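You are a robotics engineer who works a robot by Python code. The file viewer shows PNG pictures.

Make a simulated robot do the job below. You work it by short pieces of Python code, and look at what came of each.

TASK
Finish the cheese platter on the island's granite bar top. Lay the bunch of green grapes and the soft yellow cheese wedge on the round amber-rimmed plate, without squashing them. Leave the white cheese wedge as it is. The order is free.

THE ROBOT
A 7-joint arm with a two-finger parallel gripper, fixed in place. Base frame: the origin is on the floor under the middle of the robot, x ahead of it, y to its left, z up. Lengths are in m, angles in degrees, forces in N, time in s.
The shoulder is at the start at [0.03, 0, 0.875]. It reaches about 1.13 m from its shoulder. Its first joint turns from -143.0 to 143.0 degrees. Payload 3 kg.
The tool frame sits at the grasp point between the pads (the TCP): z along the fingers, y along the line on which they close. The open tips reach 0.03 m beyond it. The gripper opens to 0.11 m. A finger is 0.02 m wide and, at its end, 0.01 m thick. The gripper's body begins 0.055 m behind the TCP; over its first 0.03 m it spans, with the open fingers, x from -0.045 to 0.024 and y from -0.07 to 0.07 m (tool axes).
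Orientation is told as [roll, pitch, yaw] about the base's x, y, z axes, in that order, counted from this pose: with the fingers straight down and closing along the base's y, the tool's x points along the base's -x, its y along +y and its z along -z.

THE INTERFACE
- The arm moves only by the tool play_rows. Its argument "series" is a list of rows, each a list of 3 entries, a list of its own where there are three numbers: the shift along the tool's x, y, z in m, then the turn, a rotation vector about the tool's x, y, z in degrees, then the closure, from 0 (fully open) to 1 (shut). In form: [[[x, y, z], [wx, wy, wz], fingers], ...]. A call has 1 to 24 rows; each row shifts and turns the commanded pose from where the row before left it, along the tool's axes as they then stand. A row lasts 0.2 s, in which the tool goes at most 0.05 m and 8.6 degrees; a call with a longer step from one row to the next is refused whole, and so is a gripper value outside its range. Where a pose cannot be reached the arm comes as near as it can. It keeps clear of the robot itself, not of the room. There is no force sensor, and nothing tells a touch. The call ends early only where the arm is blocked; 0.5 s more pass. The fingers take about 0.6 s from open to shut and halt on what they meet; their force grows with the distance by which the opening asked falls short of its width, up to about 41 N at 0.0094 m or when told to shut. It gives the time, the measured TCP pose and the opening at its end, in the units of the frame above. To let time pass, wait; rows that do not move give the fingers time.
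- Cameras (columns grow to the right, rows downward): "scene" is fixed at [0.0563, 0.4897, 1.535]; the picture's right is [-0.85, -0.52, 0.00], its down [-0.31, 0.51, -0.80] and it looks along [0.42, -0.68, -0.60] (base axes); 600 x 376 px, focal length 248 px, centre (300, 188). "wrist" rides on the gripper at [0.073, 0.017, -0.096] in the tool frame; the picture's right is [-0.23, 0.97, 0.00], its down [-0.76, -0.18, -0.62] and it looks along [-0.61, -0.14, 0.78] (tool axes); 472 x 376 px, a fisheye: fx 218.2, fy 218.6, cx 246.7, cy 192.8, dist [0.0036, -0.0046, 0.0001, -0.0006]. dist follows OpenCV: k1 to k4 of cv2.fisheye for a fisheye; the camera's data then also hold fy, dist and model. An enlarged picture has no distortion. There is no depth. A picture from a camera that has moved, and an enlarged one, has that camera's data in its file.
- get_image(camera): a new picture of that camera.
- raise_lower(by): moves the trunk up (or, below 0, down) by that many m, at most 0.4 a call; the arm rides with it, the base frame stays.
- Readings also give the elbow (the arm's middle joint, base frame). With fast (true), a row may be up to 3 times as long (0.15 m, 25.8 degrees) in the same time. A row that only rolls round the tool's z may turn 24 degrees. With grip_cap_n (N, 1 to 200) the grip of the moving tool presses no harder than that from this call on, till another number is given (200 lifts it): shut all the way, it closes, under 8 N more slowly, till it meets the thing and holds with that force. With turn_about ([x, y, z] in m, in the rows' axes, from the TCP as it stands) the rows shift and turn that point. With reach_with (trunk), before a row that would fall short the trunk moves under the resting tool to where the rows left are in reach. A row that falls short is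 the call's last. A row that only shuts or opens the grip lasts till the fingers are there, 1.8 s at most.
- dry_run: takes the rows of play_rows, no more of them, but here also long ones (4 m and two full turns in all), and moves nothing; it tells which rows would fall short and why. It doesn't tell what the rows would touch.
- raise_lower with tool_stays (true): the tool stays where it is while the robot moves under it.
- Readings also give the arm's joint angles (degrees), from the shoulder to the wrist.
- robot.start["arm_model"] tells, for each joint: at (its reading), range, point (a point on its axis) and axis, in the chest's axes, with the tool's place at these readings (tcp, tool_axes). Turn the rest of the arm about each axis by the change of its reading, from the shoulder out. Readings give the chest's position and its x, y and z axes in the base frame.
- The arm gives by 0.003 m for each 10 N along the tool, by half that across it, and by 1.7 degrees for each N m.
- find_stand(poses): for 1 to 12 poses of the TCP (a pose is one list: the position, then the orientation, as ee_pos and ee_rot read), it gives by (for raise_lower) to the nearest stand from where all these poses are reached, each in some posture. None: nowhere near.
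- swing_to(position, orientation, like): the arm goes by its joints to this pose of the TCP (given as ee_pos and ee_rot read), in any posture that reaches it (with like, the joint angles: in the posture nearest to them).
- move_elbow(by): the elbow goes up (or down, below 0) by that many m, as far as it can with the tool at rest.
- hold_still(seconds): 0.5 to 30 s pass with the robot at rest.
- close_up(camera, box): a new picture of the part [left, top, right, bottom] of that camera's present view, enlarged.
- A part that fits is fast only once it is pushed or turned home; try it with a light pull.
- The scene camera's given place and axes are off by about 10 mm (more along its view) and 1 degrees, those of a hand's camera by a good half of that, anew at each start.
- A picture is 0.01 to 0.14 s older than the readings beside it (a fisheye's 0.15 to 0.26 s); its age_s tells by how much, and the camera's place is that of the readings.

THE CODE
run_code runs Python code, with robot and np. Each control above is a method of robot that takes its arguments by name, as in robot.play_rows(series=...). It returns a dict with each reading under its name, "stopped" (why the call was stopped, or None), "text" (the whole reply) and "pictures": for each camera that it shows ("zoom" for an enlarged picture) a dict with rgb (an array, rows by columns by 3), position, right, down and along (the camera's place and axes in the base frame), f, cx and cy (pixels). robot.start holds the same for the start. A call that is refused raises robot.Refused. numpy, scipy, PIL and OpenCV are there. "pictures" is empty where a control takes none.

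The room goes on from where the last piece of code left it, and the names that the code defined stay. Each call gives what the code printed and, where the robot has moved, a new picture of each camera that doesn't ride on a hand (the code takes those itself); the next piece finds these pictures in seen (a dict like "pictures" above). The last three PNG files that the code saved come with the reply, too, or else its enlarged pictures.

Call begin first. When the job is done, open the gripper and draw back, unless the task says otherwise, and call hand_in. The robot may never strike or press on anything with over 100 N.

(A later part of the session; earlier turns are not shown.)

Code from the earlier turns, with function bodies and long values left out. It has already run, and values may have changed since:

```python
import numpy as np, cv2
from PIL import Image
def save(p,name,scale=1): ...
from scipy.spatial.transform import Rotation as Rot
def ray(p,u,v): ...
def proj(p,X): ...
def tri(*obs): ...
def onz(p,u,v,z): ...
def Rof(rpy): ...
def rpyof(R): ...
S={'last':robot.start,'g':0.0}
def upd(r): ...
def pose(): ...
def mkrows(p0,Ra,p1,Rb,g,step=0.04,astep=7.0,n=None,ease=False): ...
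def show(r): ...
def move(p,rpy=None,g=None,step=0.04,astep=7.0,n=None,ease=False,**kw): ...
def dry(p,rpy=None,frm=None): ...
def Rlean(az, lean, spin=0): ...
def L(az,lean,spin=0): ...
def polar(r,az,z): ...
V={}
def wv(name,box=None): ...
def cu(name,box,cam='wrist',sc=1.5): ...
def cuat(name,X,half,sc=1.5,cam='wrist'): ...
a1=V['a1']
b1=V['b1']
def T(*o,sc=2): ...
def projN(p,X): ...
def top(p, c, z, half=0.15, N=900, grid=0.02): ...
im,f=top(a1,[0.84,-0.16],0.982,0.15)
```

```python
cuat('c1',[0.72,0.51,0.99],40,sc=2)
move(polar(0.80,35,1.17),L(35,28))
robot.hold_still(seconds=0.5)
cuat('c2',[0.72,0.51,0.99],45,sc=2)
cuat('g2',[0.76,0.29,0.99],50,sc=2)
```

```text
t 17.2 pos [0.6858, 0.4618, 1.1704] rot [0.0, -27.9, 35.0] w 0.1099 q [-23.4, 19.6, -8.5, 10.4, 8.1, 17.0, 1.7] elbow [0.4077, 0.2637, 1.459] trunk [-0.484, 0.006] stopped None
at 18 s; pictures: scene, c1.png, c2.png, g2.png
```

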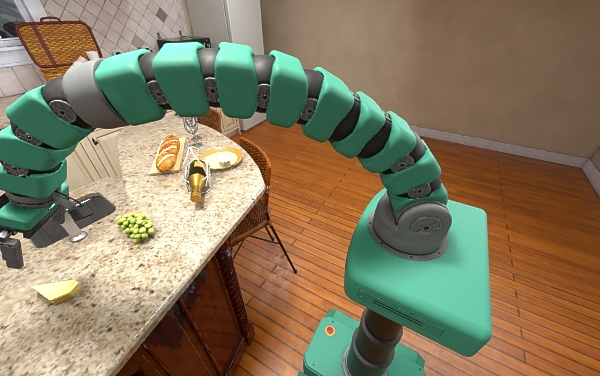

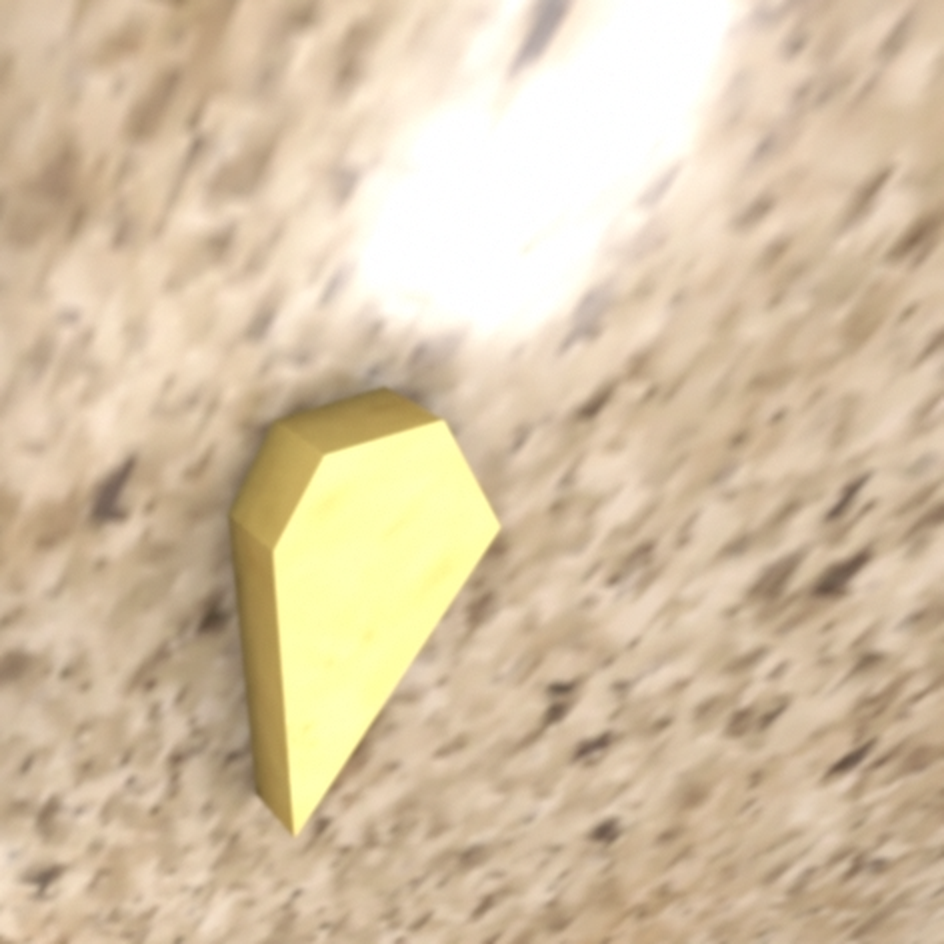

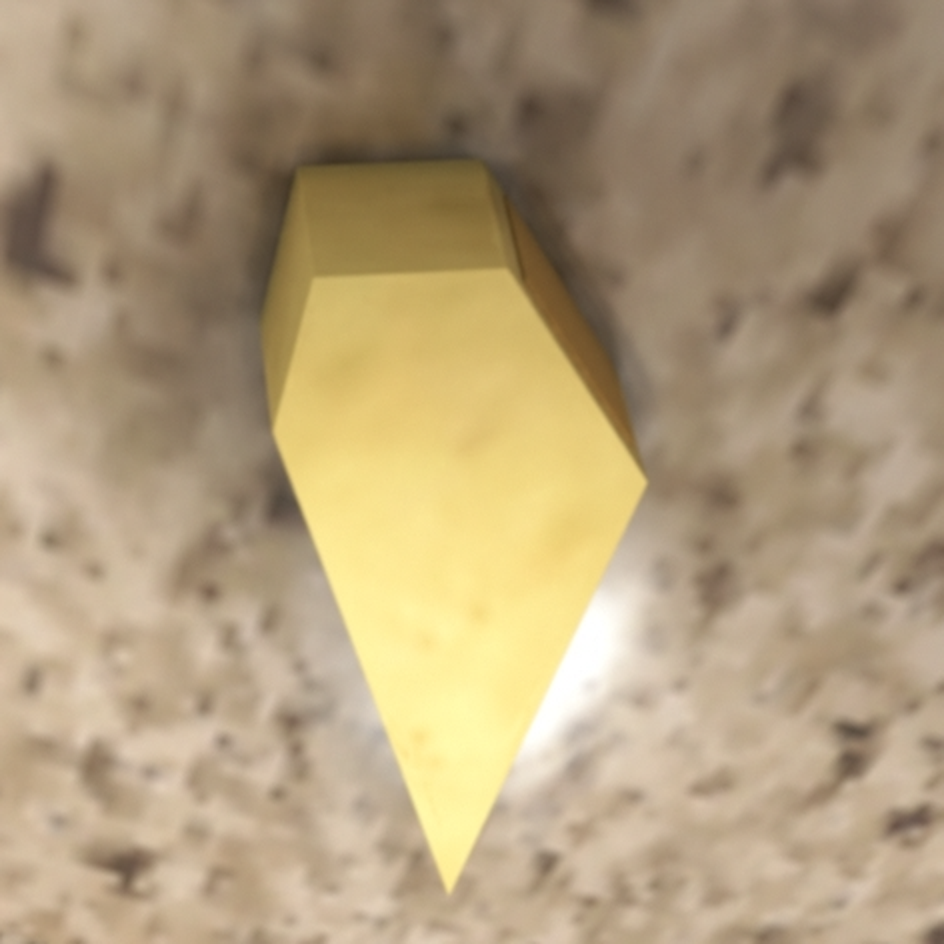

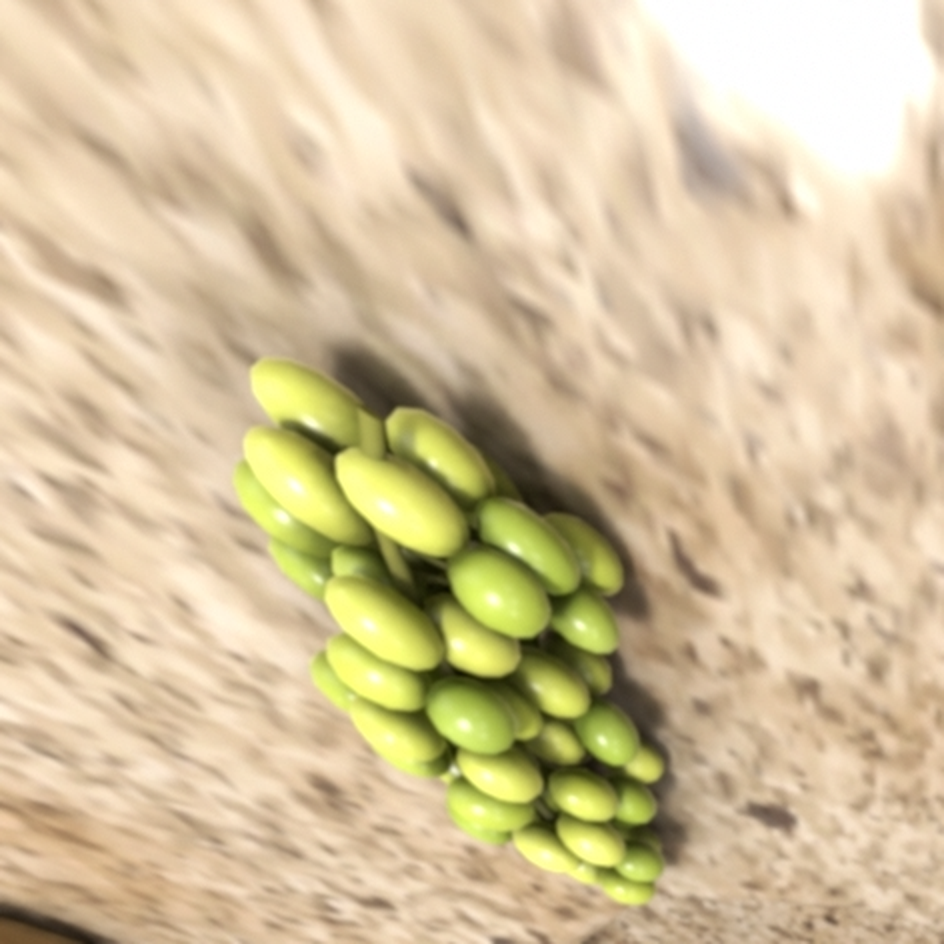

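```python
c1,c2,g1,g2=V['c1'],V['c2'],V['g1'],V['g2']
cp={'tip':((c1,296,837),(c2,449,895)),'Rmid':((c1,274,549),(c2,273,432)),'Rnear':((c1,324,454),(c2,314,276)),'Lnear':((c1,443,419),(c2,508,267)),'Lmid':((c1,501,526),(c2,648,482)),
'Rnear_b':((c1,277,421),(c2,297,167)),'Lnear_b':((c1,386,387),(c2,480,159)),'Rmid_b':((c1,230,516),(c2,261,330)),'spot':((c1,108,502),(c2,28,235)),'spot2':((c1,606,831),(c2,908,823)),'spot3':((c1,43,879),(c2,125,867))}
for k,o in cp.items(): print(k,T(*o))
gp={'spot':((g1,656,692),(g2,771,817)),'nearL':((g1,539,290),(g2,401,502)),'nearR':((g1,439,303),(g2,308,485)),'top':((g1,469,442),(g2,385,622)),'top2':((g1,416,516),(g2,376,672)),'green':((g1,484,558),(g2,471,715)),'left':((g1,584,378),(g2,499,590)),'left2':((g1,546,578),(g2,608,733)),'far':((g1,448,842),(g2,630,888)),'nearRb':((g1,444,225),(g2,308,402))}
for k,o in gp.items(): print(k,T(*o))
im,f=top(g1,[0.76,0.29],1.0,0.1); Image.fromarray(im).save('top.png')
im,f=top(c2,[0.73,0.51],1.0,0.07,grid=0.01); Image.fromarray(im).save('top2.png')
```

```text
tip (array([0.7809, 0.5362, 0.9972]), [0.0018, 0.0018])
Rmid (array([0.7101, 0.4748, 0.998 ]), [0.0018, 0.0018])
Rnear (array([0.6904, 0.4735, 0.9974]), [0.002, 0.002])
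Lnear (array([0.6807, 0.497 , 0.9973]), [0.002, 0.002])
Lmid (array([0.6988, 0.5302, 0.9968]), [0.0019, 0.0019])
Rnear_b (array([0.69  , 0.473 , 0.9743]), [0.0023, 0.0023])
Lnear_b (array([0.6806, 0.4962, 0.9735]), [0.0023, 0.0023])
Rmid_b (array([0.7107, 0.475 , 0.9738]), [0.002, 0.002])
spot (array([0.7117, 0.4413, 0.972 ]), [0.0025, 0.0025])
spot2 (array([0.7664, 0.6455, 0.9754]), [0.0148, 0.0148])
spot3 (array([0.8168, 0.4825, 0.971 ]), [0.0018, 0.0018])
spot (array([0.7909, 0.3476, 0.9739]), [0.0017, 0.0017])
nearL (array([0.6977, 0.2918, 1.0143]), [0.0022, 0.0022])
nearR (array([0.7028, 0.2734, 1.0118]), [0.0021, 0.0021])
top (array([0.7206, 0.281 , 1.026 ]), [0.002, 0.002])
top2 (array([0.7349, 0.2721, 1.0268]), [0.0019, 0.0019])
green (array([0.7414, 0.2874, 1.0255]), [0.0022, 0.0022])
left (array([0.7103, 0.3035, 1.0141]), [0.0024, 0.0024])
left2 (array([0.7559, 0.307 , 0.9965]), [0.002, 0.002])
far (array([0.8251, 0.2932, 1.001 ]), [0.0015, 0.0015])
nearRb (array([0.6937, 0.274 , 0.997 ]), [0.0026, 0.0026])
at 18 s; pictures: top.png, top2.png
```

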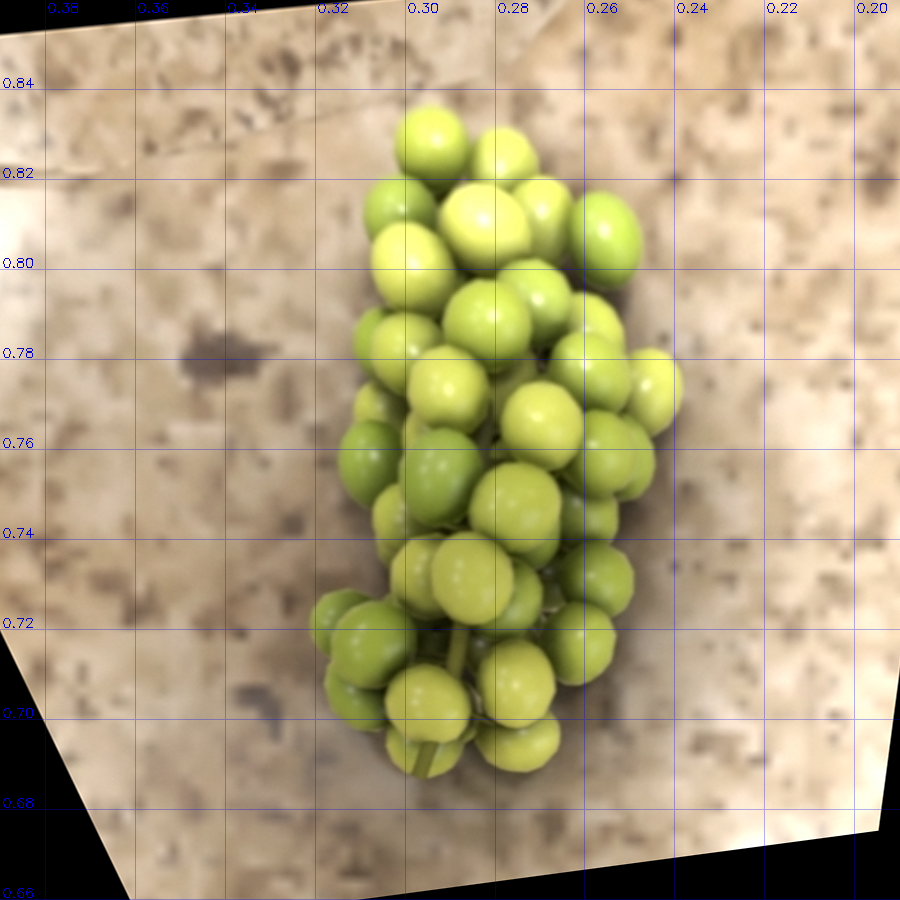

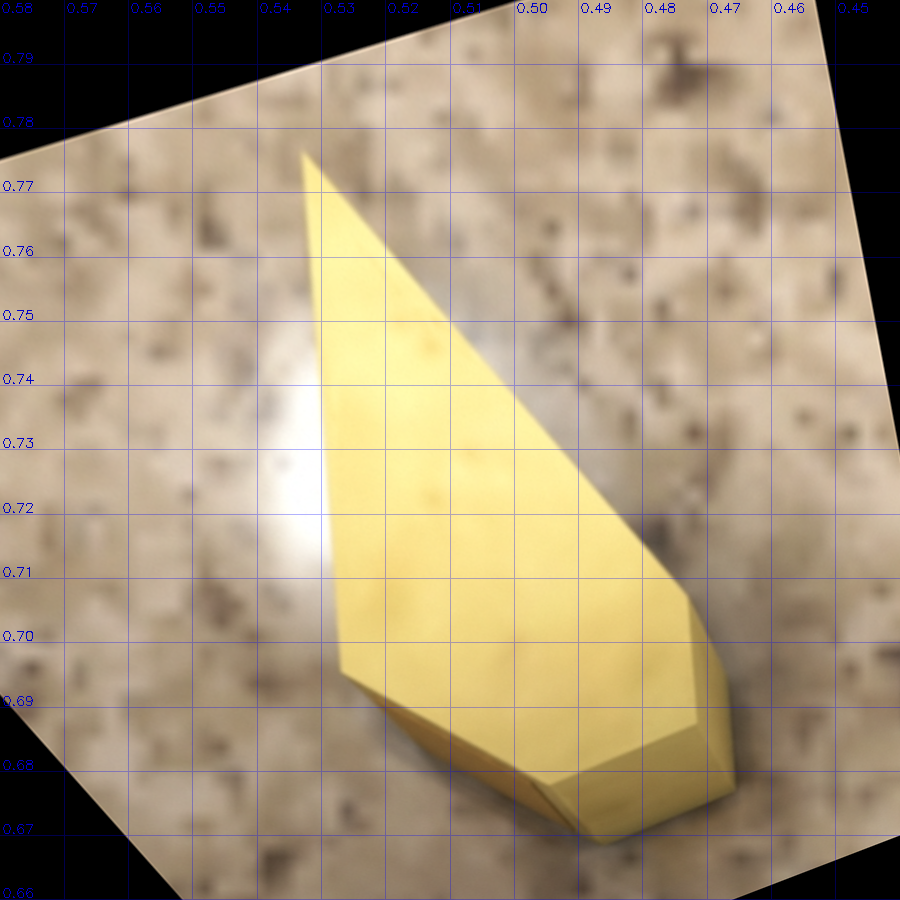

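```python
CAL=[]
def calview(name):
    robot.hold_still(seconds=0.5)
    p=robot.get_image(camera='wrist')['pictures']['wrist']; V[name]=p; CAL.append(name); return p
CAL+=['g1_full','c2_full']
def ok(p,rpy):
    p0,Ra=pose(); rows=mkrows(p0,Ra,np.array(p,float),Rof(rpy),S['g'],n=12)
    t=robot.dry_run(series=rows)['text']
    if 'every row' not in t: print('NO',t)
    return 'every row' in t
for i,(P,rp) in enumerate([(polar(0.76,33,1.15),L(33,15,50)),(polar(0.74,30,1.13),L(30,8,0)),(polar(0.76,27,1.15),L(27,15,-55))]):
    if ok(P,rp):
        move(P,rp); calview('k%d'%i); cuat('k%dg'%i,[0.76,0.28,1.0],75,sc=2); 
```

```text
t 20.5 pos [0.6659, 0.4137, 1.1527] rot [-11.9, -10.0, 84.3] w 0.1099 q [-21.7, 20.1, -8.0, 9.3, 7.7, 22.1, -48.7] elbow [0.4246, 0.25, 1.4566] trunk [-0.484, 0.006] stopped None
t 23.0 pos [0.6734, 0.3677, 1.1288] rot [0.2, -7.5, 29.9] w 0.1099 q [-24.6, 21.4, -3.7, 8.2, 3.2, 25.2, 0.9] elbow [0.449, 0.2362, 1.4377] trunk [-0.484, 0.006] stopped None
t 25.6 pos [0.7053, 0.3454, 1.1512] rot [12.6, -8.6, -29.0] w 0.1099 q [-27.4, 20.1, 0.2, 9.7, -0.2, 21.9, 55.1] elbow [0.4495, 0.2147, 1.4595] trunk [-0.484, 0.006] stopped None
at 26 s; pictures: scene, k0g.png, k1g.png, k2g.png
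```

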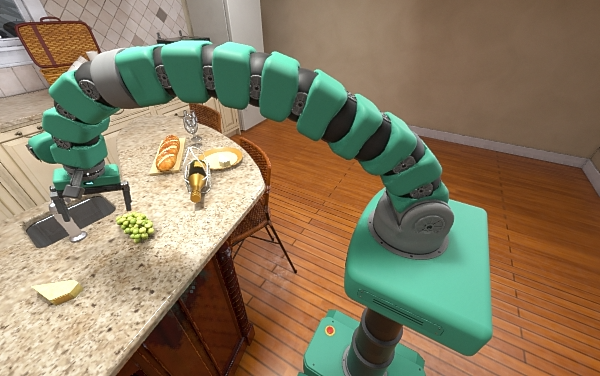

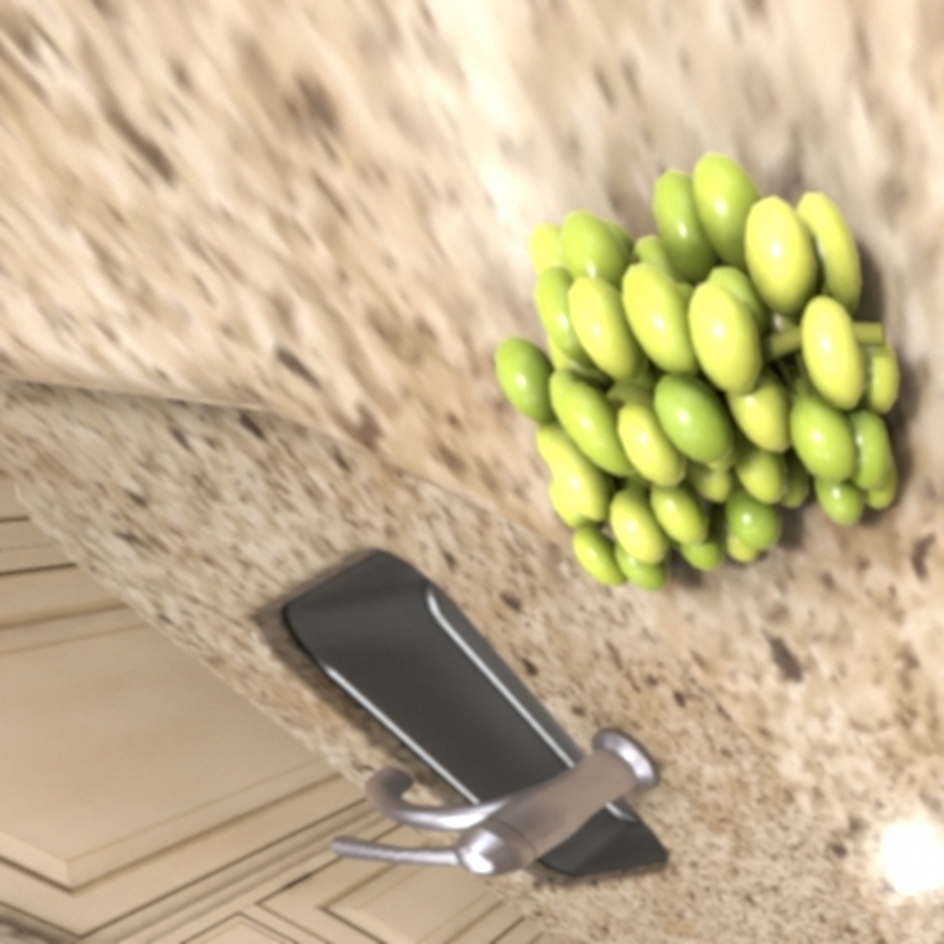

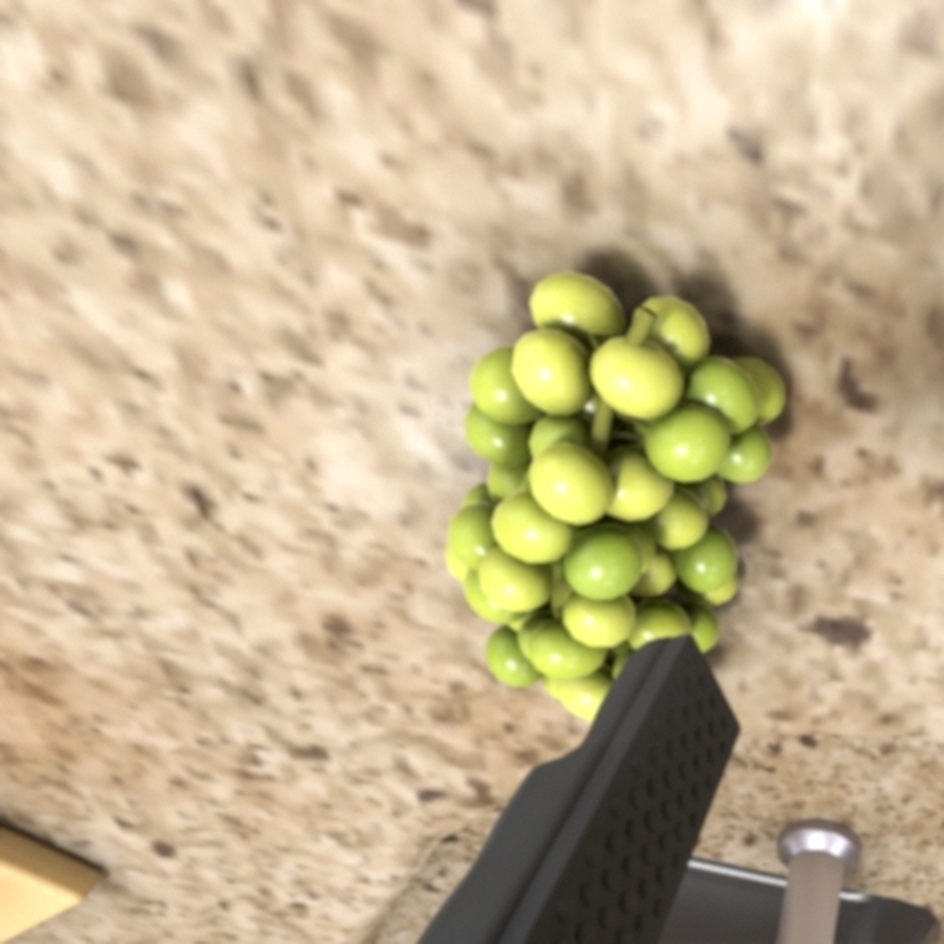

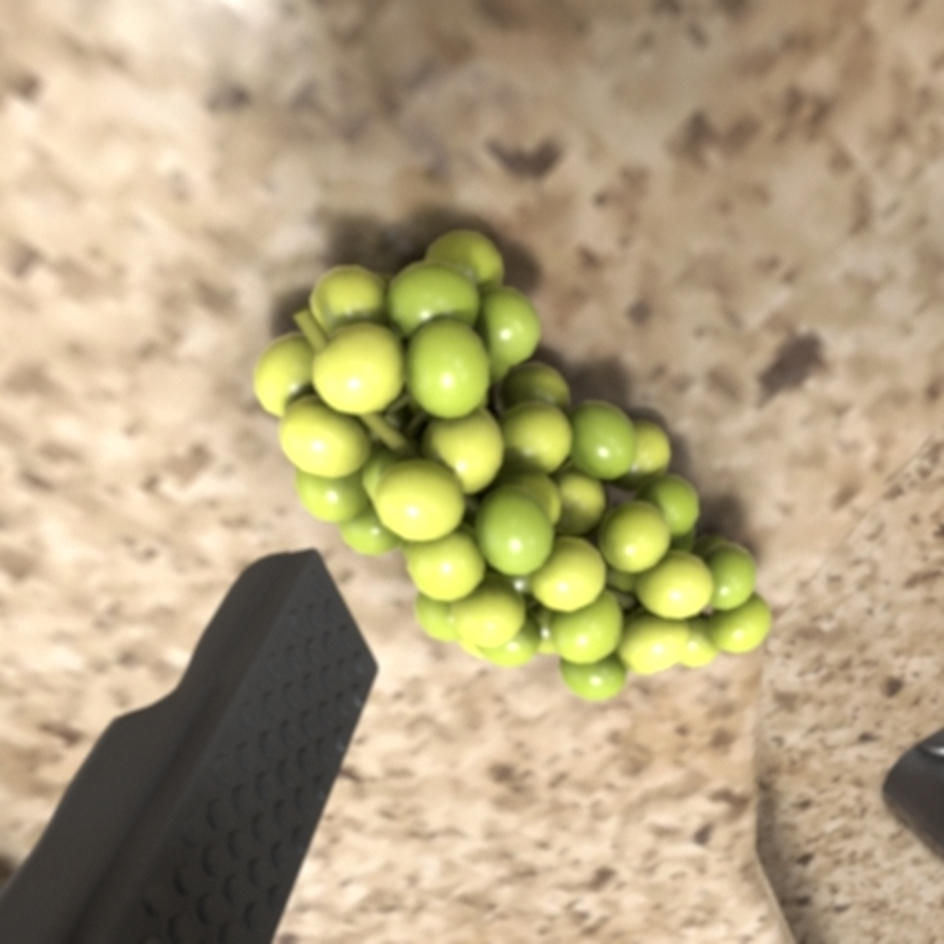

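```python
P,rp=polar(0.72,17,1.20),L(17,10,35)
if ok(P,rp):
    move(P,rp); calview('k3'); cuat('k3g',[0.76,0.28,1.0],60,sc=2)
from scipy.optimize import least_squares
MOUNT=np.zeros(6)
def corr(p,m=None):
    if m is None: m=MOUNT
    q=dict(p); C=np.stack([p['right'],p['down'],p['along']],1)
    U,_,Vt=np.linalg.svd(C); C=U@Vt
    q['position']=np.array(p['position'])+C@m[:3]
    C2=C@Rot.from_rotvec(m[3:]).as_matrix()
    q['right'],q['down'],q['along']=C2[:,0],C2[:,1],C2[:,2]
    return q
def hp(im):
    g=cv2.cvtColor(im,cv2.COLOR_RGB2GRAY).astype(np.float32)
    return cv2.GaussianBlur(g,(0,0),1.2)-cv2.GaussianBlur(g,(0,0),8)
def matches(names,zt,m,c=(0.70,0.38),half=0.25,srch=12):
    N=int(half*2000)
    ims=[];masks=[]
    for n in names:
        im,f=top(corr(V[n],m),c,zt,half,N,grid=0); ims.append(hp(im))
        hsv=cv2.cvtColor(im,cv2.COLOR_RGB2HSV)
        bad=((hsv[...,2]<70)|(hsv[...,1]>110)|(im.min(-1)>250)).astype(np.uint8)
        bad=cv2.morphologyEx(bad,cv2.MORPH_OPEN,np.ones((5,5),np.uint8))
        masks.append(cv2.dilate(bad,np.ones((41,41),np.uint8))==0)
    out=[];h=18
    W=lambda i,j:np.array([c[0]-(i-(N-1)/2)*0.001,c[1]-(j-(N-1)/2)*0.001,zt])
    for a in range(len(names)):
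        for b in range(a+1,len(names)):
            for i in range(40,N-40,22):
                for j in range(40,N-40,22):
                    if not(masks[a][i,j] and masks[b][i,j]): continue
                    Xa=W(i,j)
                    if Xa[0]>0.79 or Xa[0]<0.56: continue
                    t=ims[a][i-h:i+h+1,j-h:j+h+1]; s=ims[b][i-h-srch:i+h+srch+1,j-h-srch:j+h+srch+1]
                    r=cv2.matchTemplate(s,t,cv2.TM_CCOEFF_NORMED); _,mx,_,(x,y)=cv2.minMaxLoc(r)
                    if mx<0.75 or x in(0,2*srch) or y in (0,2*srch): continue
                    dx=0.5*(r[y,x-1]-r[y,x+1])/(r[y,x-1]-2*r[y,x]+r[y,x+1]); dy=0.5*(r[y-1,x]-r[y+1,x])/(r[y-1,x]-2*r[y,x]+r[y+1,x])
                    Xb=W(i+y+dy-srch,j+x+dx-srch)
                    out.append((a,b,proj(corr(V[names[a]],m),Xa),proj(corr(V[names[b]],m),Xb)))
    return out
def camdir(p,uv):
    q=dict(p); q.update(position=np.zeros(3),right=np.array([1.,0,0]),down=np.array([0,1.,0]),along=np.array([0,0,1.])); return ray(q,*uv)[1]
def solve(names,M,x0):
    A=np.array([m[0] for m in M]);B=np.array([m[1] for m in M])
    da=np.array([camdir(V[names[m[0]]],m[2]) for m in M]); db=np.array([camdir(V[names[m[1]]],m[3]) for m in M])
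    def res(x,raw=False):
        qs=[corr(V[n],x[:6]) for n in names]
        O=np.array([q['position'] for q in qs]); C=np.array([np.stack([q['right'],q['down'],q['along']],1) for q in qs])
        def hit(I,d):
            w=np.einsum('nij,nj->ni',C[I],d); return O[I]+w*((x[6]-O[I][:,2])/w[:,2])[:,None]
        e=(hit(A,da)-hit(B,db))[:,:2]*1000
        if raw: return e
        return np.r_[e.ravel(),x[:3]/0.005*3,x[3:6]/0.01*3]
    s=least_squares(res,x0,loss='soft_l1',f_scale=0.7,x_scale=0.01)
    print(len(M),'rms before',np.median(np.linalg.norm(res(x0,True),axis=1)),'after',np.median(np.linalg.norm(res(s.x,True),axis=1)),'x',s.x[:3].round(4),np.degrees(s.x[3:6]).round(2),s.x[6].round(4))
    return s.x
x=np.r_[np.zeros(6),0.973]
for it in range(2):
    M=matches(CAL,x[6],x[:6]); x=solve(CAL,M,x)
import collections; print(collections.Counter((m[0],m[1]) for m in M))
```

```text
t 29.0 pos [0.7185, 0.2114, 1.1999] rot [-6.0, -7.9, 52.4] w 0.1099 q [-17.2, 18.1, 0.0, 10.0, -0.3, 25.1, -34.8] elbow [0.4611, 0.1308, 1.5003] trunk [-0.484, 0.006] stopped None
513 rms before 3.8037636467840037 after 1.341200475698286 x [-0.0031  0.0001  0.0049] [ 0.25  0.02 -0.25] 0.9676
496 rms before 1.318361140015695 after 1.3228897445267265 x [-0.003   0.0002  0.0051] [ 0.28 -0.01 -0.26] 0.9674
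Counter({(2, 3): 52, (0, 2): 51, (0, 3): 47, (3, 5): 46, (0, 1): 36, (0, 4): 35, (3, 4): 35, (2, 4): 33, (1, 2): 32, (0, 5): 28, (1, 4): 26, (1, 3): 23, (2, 5): 22, (4, 5): 21, (1, 5): 9})
at 29 s; pictures: scene, k3g.png
```

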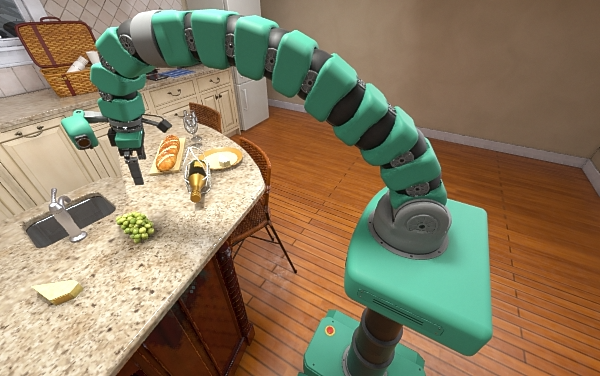

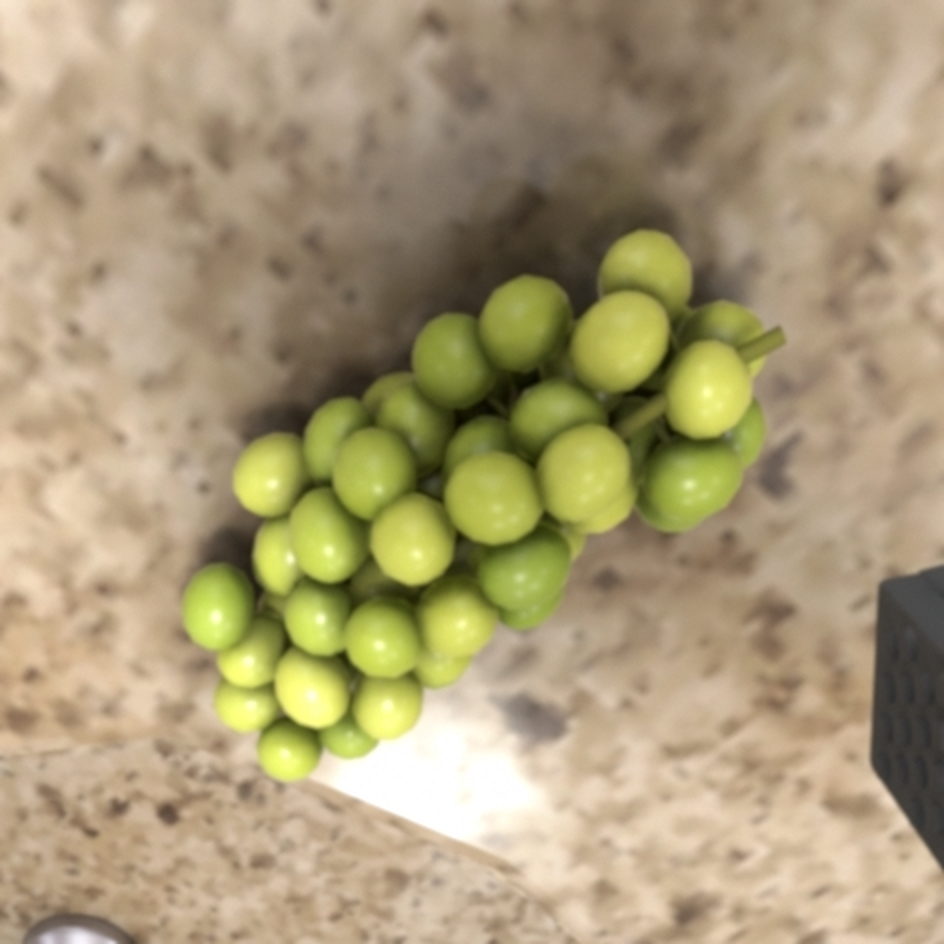

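```python
fz1=cu('f1',[135,160,195,220],sc=2); fz2=cu('f2',[320,120,380,180],sc=2)
P0,RR=pose()
for nm,sy in (('f1',-1),('f2',1)):
    im=np.array(Image.open(nm+'.png'))
    for m,col in ((np.zeros(6),(255,0,0)),(x[:6],(0,0,255))):
        for sx in (-1,1):
            uv=(proj(corr(V[nm],m),P0+RR@np.array([sx*0.01,sy*0.055,0.03]))+.5)*2-.5
            cv2.circle(im,tuple(int(round(a)) for a in uv),4,col,-1); print(nm,sx,col,uv.round(1))
    Image.fromarray(im).save(nm+'.png')
```

```text
f1 -1 (255, 0, 0) [727.1 485.2]
f1 1 (255, 0, 0) [561.8 184.8]
f1 -1 (0, 0, 255) [753.8 491. ]
f1 1 (0, 0, 255) [586.8 179. ]
f2 -1 (255, 0, 0) [ 99.1 673.9]
f2 1 (255, 0, 0) [101.4 357.2]
f2 -1 (0, 0, 255) [188.4 674.6]
f2 1 (0, 0, 255) [200.  344.4]
at 29 s; pictures: f1.png, f2.png
```

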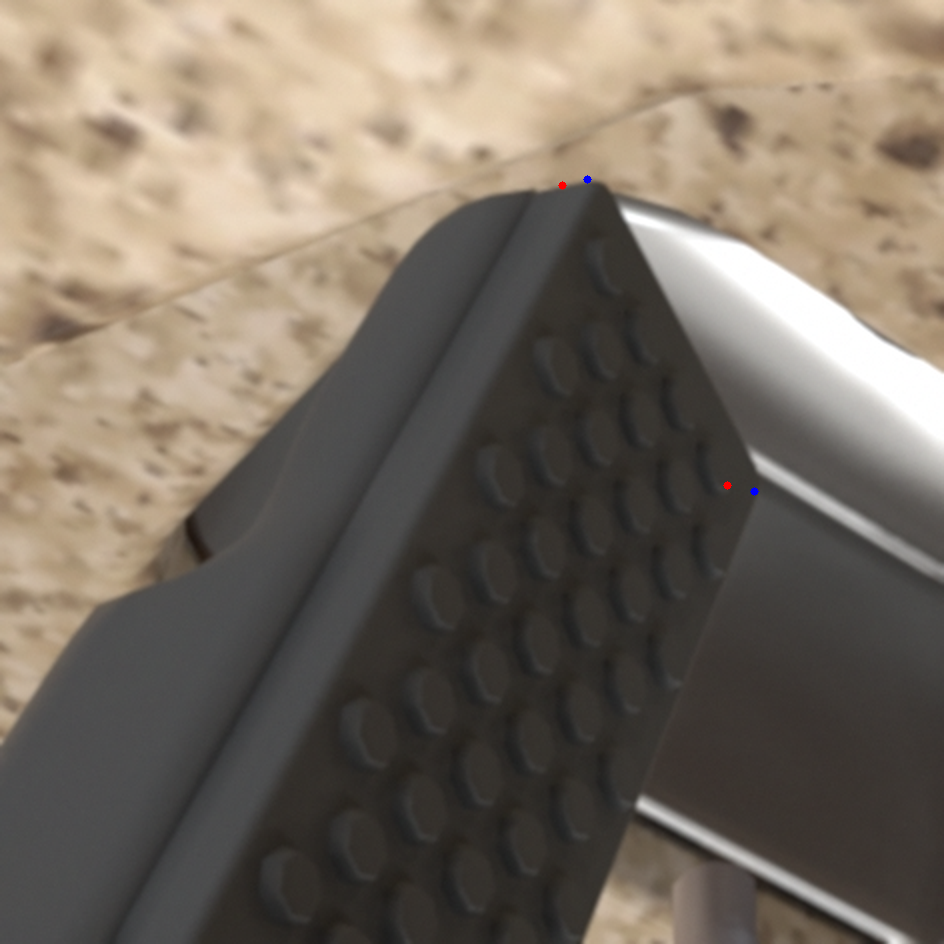

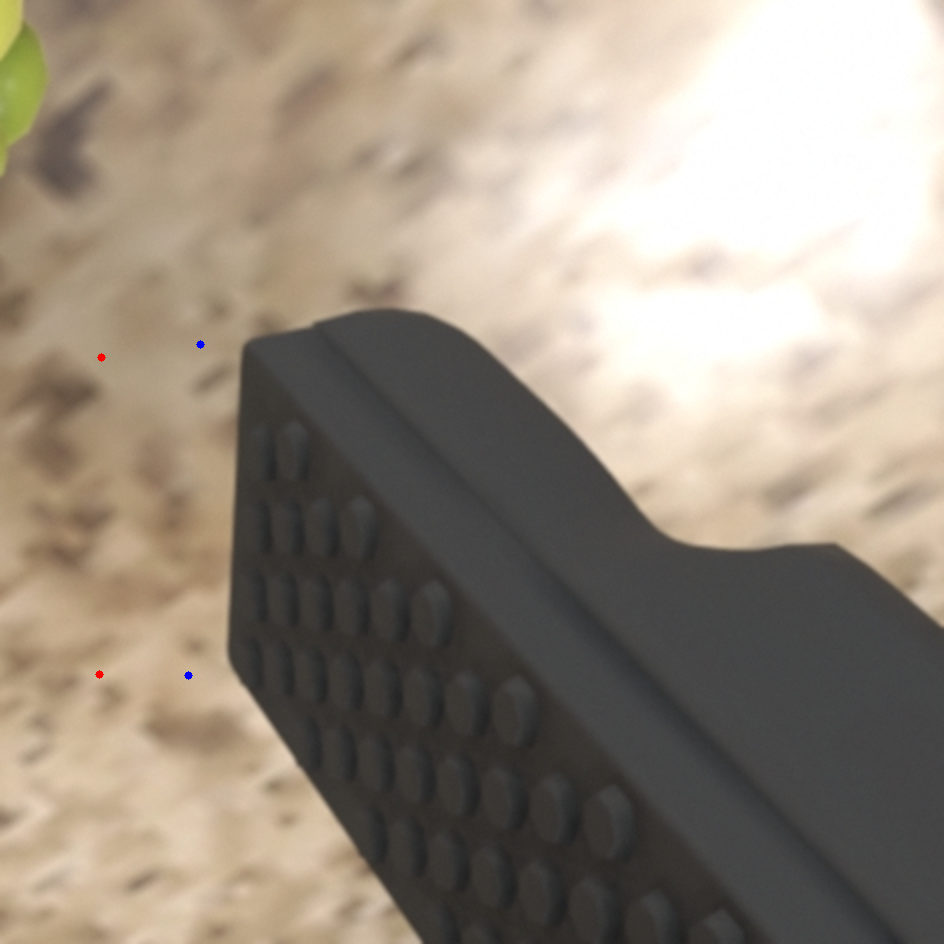

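```python
FO=[('f1',1,-1,603,181),('f1',-1,-1,762,478),('f2',1,1,243,345),('f2',-1,1,228,660)]
Pf,Rf=pose()
def solve2(names,M,x0):
    A=np.array([m[0] for m in M]);B=np.array([m[1] for m in M])
    da=np.array([camdir(V[names[m[0]]],m[2]) for m in M]); db=np.array([camdir(V[names[m[1]]],m[3]) for m in M])
    n=len(names)
    def res(x,raw=False):
        d=x[9:].reshape(n,6)
        qs=[corr(V[nm],x[:6]+d[i]) for i,nm in enumerate(names)]
        O=np.array([q['position'] for q in qs]); C=np.array([np.stack([q['right'],q['down'],q['along']],1) for q in qs])
        def hit(I,d):
            w=np.einsum('nij,nj->ni',C[I],d); return O[I]+w*((x[6]-O[I][:,2])/w[:,2])[:,None]
        e=(hit(A,da)-hit(B,db))[:,:2]*1000
        fe=[]
        for nm,sx,sy,u,v in FO:
            fe+=list(((proj(corr(V[nm],x[:6]),Pf+Rf@np.array([sx*x[7],sy*0.055,x[8]]))+.5)*2-.5-np.array([u,v])))
        if raw: return e,np.array(fe),d
        e=e.ravel()/0.7; e=np.sign(e)*np.sqrt(2*(np.sqrt(1+e**2)-1))
        return np.r_[e,np.array(fe)/6,x[:3]/0.005,x[3:6]/0.01,(x[7]-0.01)/0.0005,(x[8]-0.03)/0.001,(d[:,:3]/0.0005).ravel(),(d[:,3:]/0.002).ravel()]
    s=least_squares(res,np.r_[x0,0.01,0.03,np.zeros(6*n)],x_scale=0.01)
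    e,fe,d=res(s.x,True)
    print('med',np.median(np.linalg.norm(e,axis=1)),'fe',fe.round(1),'x',s.x[:3].round(4),np.degrees(s.x[3:6]).round(2),s.x[6:9].round(4)); print((d[:,:3]*1000).round(1),np.degrees(d[:,3:]).round(2))
    return s.x
xx=solve2(CAL,M,x)
MOUNT=xx[:6].copy(); ZT=xx[6]
DV={nm:xx[9:].reshape(-1,6)[i] for i,nm in enumerate(CAL)}
DV.update(g1=DV['g1_full'],c1=DV['g1_full'],c2=DV['c2_full'],g2=DV['c2_full'],k0g=DV['k0'],k1g=DV['k1'],k2g=DV['k2'],k3g=DV['k3'])
def C(nm): return corr(V[nm],MOUNT+DV.get(nm,0))
def TT(*o,sc=2): return tri(*[(C(n),(u+.5)/sc-.5,(v+.5)/sc-.5) for n,u,v in o])
nmof={id(V[k]):k for k in V}
CH={}
for k,o in cp.items():
    CH[k],e=TT(*[(nmof[id(p)],u,v) for p,u,v in o]); print(k,CH[k],e)
WH={}
for k,o in {'tip':(('a1',449,695),('b1',251,668)),'tipb':(('a1',438,657),('b1',238,652)),'nr':(('a1',401,392),('b1',290,505)),'nl':(('a1',522,377),('b1',354,500)),'mid':(('a1',556,481),('b1',346,555)),'nrb':(('a1',392,350),('b1',270,489)),'spot':(('a1',70,112),('b1',147,346)),'bc':(('a1',817,495),('b1',502,560))}.items():
    WH[k],e=TT(*o); print(k,WH[k],e)
```

```text
med 0.1830032939937306 fe [ 3.5  2.2  4.   4.8 -6.7 -0.2 -6.8  2.1] x [-0.0049  0.0002  0.0058] [ 0.05  0.2  -0.2 ] [0.9691 0.0095 0.0292]
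[[ 0.1 -0.5 -0.4]
 [-0.4 -0.  -0.3]
 [-0.1 -0.2 -0.8]
 [-0.6 -0.1  0.5]
 [ 1.4 -0.5 -0.1]
 [ 0.1  0.1  0. ]] [[ 0.09 -0.04  0.01]
 [ 0.03 -0.09  0.06]
 [ 0.04  0.04  0.01]
 [ 0.06 -0.02 -0.06]
 [ 0.01  0.17  0.09]
 [-0.04  0.05 -0.05]]
tip [0.7833 0.5312 0.9964] [0.0002, 0.0002]
Rmid [0.7142 0.4709 0.9959] [0.0001, 0.0001]
Rnear [0.6947 0.4697 0.995 ] [0.0001, 0.0001]
Lnear [0.6849 0.4929 0.9952] [0.0002, 0.0002]
Lmid [0.7024 0.5253 0.9956] [0.0001, 0.0001]
Rnear_b [0.6944 0.4692 0.9717] [0.0005, 0.0005]
Lnear_b [0.6849 0.4923 0.9711] [0.0004, 0.0004]
Rmid_b [0.7148 0.4712 0.9716] [0.0002, 0.0002]
spot [0.7161 0.4378 0.9694] [0.0006, 0.0006]
spot2 [0.7684 0.6388 0.9751] [0.013, 0.013]
spot3 [0.8198 0.4786 0.9695] [0.0001, 0.0001]
tip [ 0.8548 -0.1799  1.0027] [0.0001, 0.0001]
tipb [ 0.8557 -0.1816  0.9806] [0.0002, 0.0002]
nr [ 0.7737 -0.1596  1.0024] [0.0005, 0.0005]
nl [ 0.7846 -0.1311  1.0038] [0.0001, 0.0001]
mid [ 0.8113 -0.1305  1.0023] [0.0006, 0.0006]
nrb [ 0.7748 -0.1602  0.9762] [0.0003, 0.0003]
spot [ 0.7022 -0.2079  0.9713] [0.0003, 0.0003]
bc [ 0.8301 -0.0716  1.032 ] [0.0001, 0.0001]
at 29 s; pictures: none, as the robot has not moved
```

```python
G1=dict(A=(444,225),B=(552,228),C=(439,303),D=(539,290),E=(366,346),F=(343,422),G=(612,310),H=(584,378),I=(608,405),J=(440,412),K=(469,442),L=(515,450),M=(348,498),N=(416,516),O=(484,558),P=(522,512),Q=(546,578),R=(331,562),S=(308,553),T=(382,598),U=(280,619),V=(333,645),W=(464,642),X=(422,696),Y=(495,680),Z=(311,757),a=(477,752),b=(413,777),c=(481,793),d=(448,842),e=(391,825),f=(368,778),g=(378,712),h=(330,682),i=(525,625),j=(513,690))
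K3=dict(A=(645,273),B=(724,336),C=(620,341),D=(708,389),E=(525,323),F=(456,360),H=(689,482),J=(558,419),K=(583,474),M=(410,425),N=(493,497),O=(525,569),R=(375,471),S=(338,438),T=(412,539),U=(271,474),V=(329,535),W=(457,618),X=(384,638),Z=(218,606),a=(388,706),b=(312,688),c=(350,730),d=(289,750),e=(245,703),f=(252,650),g=(320,618),h=(285,555))
K2=dict(A=(290,375),B=(349,300),C=(323,436),D=(358,368),E=(332,487),F=(374,520),G=(433,298),H=(448,368),I=(505,327),K=(419,499),L=(463,448),N=(445,563),O=(514,529),P=(535,436),Q=(603,440),i=(640,452),T=(487,611),W=(567,573),X=(586,626),Y=(634,535),j=(668,506),a=(674,585),b=(655,644),c=(722,575),d=(738,622),Z=(592,675),l1=(464,266),l2=(534,395))
K1=dict(l1=(755,390),l2=(700,495),I=(743,453),P=(678,520),Q=(707,562))
GR={}
for k in list(G1)+['l1','l2']:
    o=[(n,*D[k]) for n,D in (('g1',G1),('k3g',K3),('k2g',K2),('k1g',K1)) if k in D]
    if len(o)>1:
        GR[k],e=TT(*o); print(k,GR[k],e)
move(polar(0.72,12,1.27),L(12,20))
move(polar(0.74,-8,1.27),L(-8,20))
move(polar(0.80,-13,1.21),L(-13,24,-40)) if ok(polar(0.80,-13,1.21),L(-13,24,-40)) else None
robot.hold_still(seconds=0.5)
cuat('p2',[0.845,-0.173,0.98],80,sc=2); cuat('p2b',[0.79,-0.04,1.06],70,sc=2); save(V['p2_full'],'w.png',2)
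```

```text
A [0.7    0.2705 0.9931] [0.0004, 0.0004, 0.0002]
B [0.6982 0.2918 0.9924] [0.0004, 0.0006, 0.0007]
C [0.7083 0.2703 1.0085] [0.0002, 0.0004, 0.0002]
D [0.7031 0.2885 1.0114] [0.0003, 0.0004, 0.0001]
E [0.7196 0.2573 1.0008] [0.0003, 0.0006, 0.0009]
F [0.7343 0.2538 0.9966] [0.0001, 0.0006, 0.0005]
G [0.708  0.3058 0.9995] [0.0005, 0.0005]
H [0.7162 0.3004 1.0117] [0.0002, 0.0005, 0.0002]
I [0.725  0.3101 0.9945] [0.0002, 0.0006, 0.0007]
J [0.726  0.2729 1.0083] [0.0004, 0.0004]
K [0.7259 0.278  1.0236] [0.0002, 0.0003, 0.0003]
L [0.7296 0.2888 1.0132] [0.0001, 0.0001]
M [0.7494 0.2562 0.9955] [0.0003, 0.0003]
N [0.7404 0.2689 1.0237] [0.0002, 0.0005, 0.0005]
O [0.7467 0.2846 1.0232] [0.0002, 0.0002, 0.0002]
P [0.747  0.2956 0.9974] [0.0007, 0.0004, 0.0009]
Q [0.7611 0.3041 0.9947] [0.0004, 0.0003, 0.0002]
R [0.7568 0.2529 1.0093] [0.0003, 0.0003]
S [0.763  0.2481 0.9916] [0.0001, 0.0001]
T [0.7574 0.2637 1.0226] [0.0002, 0.0004, 0.0002]
U [0.7782 0.2423 0.9923] [0.0001, 0.0001]
V [0.7729 0.2545 1.0117] [0.0008, 0.0008]
W [0.7643 0.283  1.0226] [0.0003, 0.0003, 0.0]
X [0.7776 0.275  1.0233] [0.0003, 0.0005, 0.0006]
Y [0.78   0.2941 1.006 ] [0.0002, 0.0002]
Z [0.8083 0.2516 0.9997] [0.0001, 0.0007, 0.0008]
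a [0.795  0.2922 1.0124] [0.0005, 0.0005, 0.0005]
b [0.8034 0.2766 1.0131] [0.0002, 0.0006, 0.0008]
c [0.8138 0.2973 0.9984] [0.0004, 0.0006, 0.0008]
d [0.8283 0.29   0.9996] [0.0003, 0.0, 0.0003]
e [0.8271 0.2744 0.996 ] [0.0003, 0.0003]
f [0.8156 0.2671 0.9934] [0.0004, 0.0004]
g [0.789  0.2666 1.0104] [0.0, 0.0]
h [0.7885 0.255  0.9986] [0.0004, 0.0004]
i [0.778  0.3036 0.9815] [0.0004, 0.0004]
j [0.7882 0.3012 0.9937] [0.0, 0.0]
l1 [0.7152 0.31   0.9795] [0.0004, 0.0004]
l2 [0.7437 0.3002 0.9892] [0.0001, 0.0001]
t 31.1 pos [0.7353, 0.1505, 1.2709] rot [0.3, -20.1, 12.0] w 0.1099 q [-14.0, 14.8, 1.5, 12.4, -1.7, 21.8, -0.2] elbow [0.4252, 0.0815, 1.5515] trunk [-0.484, 0.006] stopped None
t 33.6 pos [0.7618, -0.1032, 1.2705] rot [-0.2, -20.0, -8.0] w 0.1099 q [-1.8, 16.2, 6.6, 10.0, -8.7, 23.5, -0.2] elbow [0.4456, -0.0584, 1.5365] trunk [-0.484, 0.006] stopped None
t 36.5 pos [0.8089, -0.1799, 1.2086] rot [16.0, -18.0, -55.5] w 0.1099 q [-5.6, 20.6, 12.5, 6.0, -9.6, 22.6, 35.5] elbow [0.4845, -0.0899, 1.4611] trunk [-0.484, 0.006] stopped None
at 37 s; pictures: scene, p2.png, p2b.png, w.png
```

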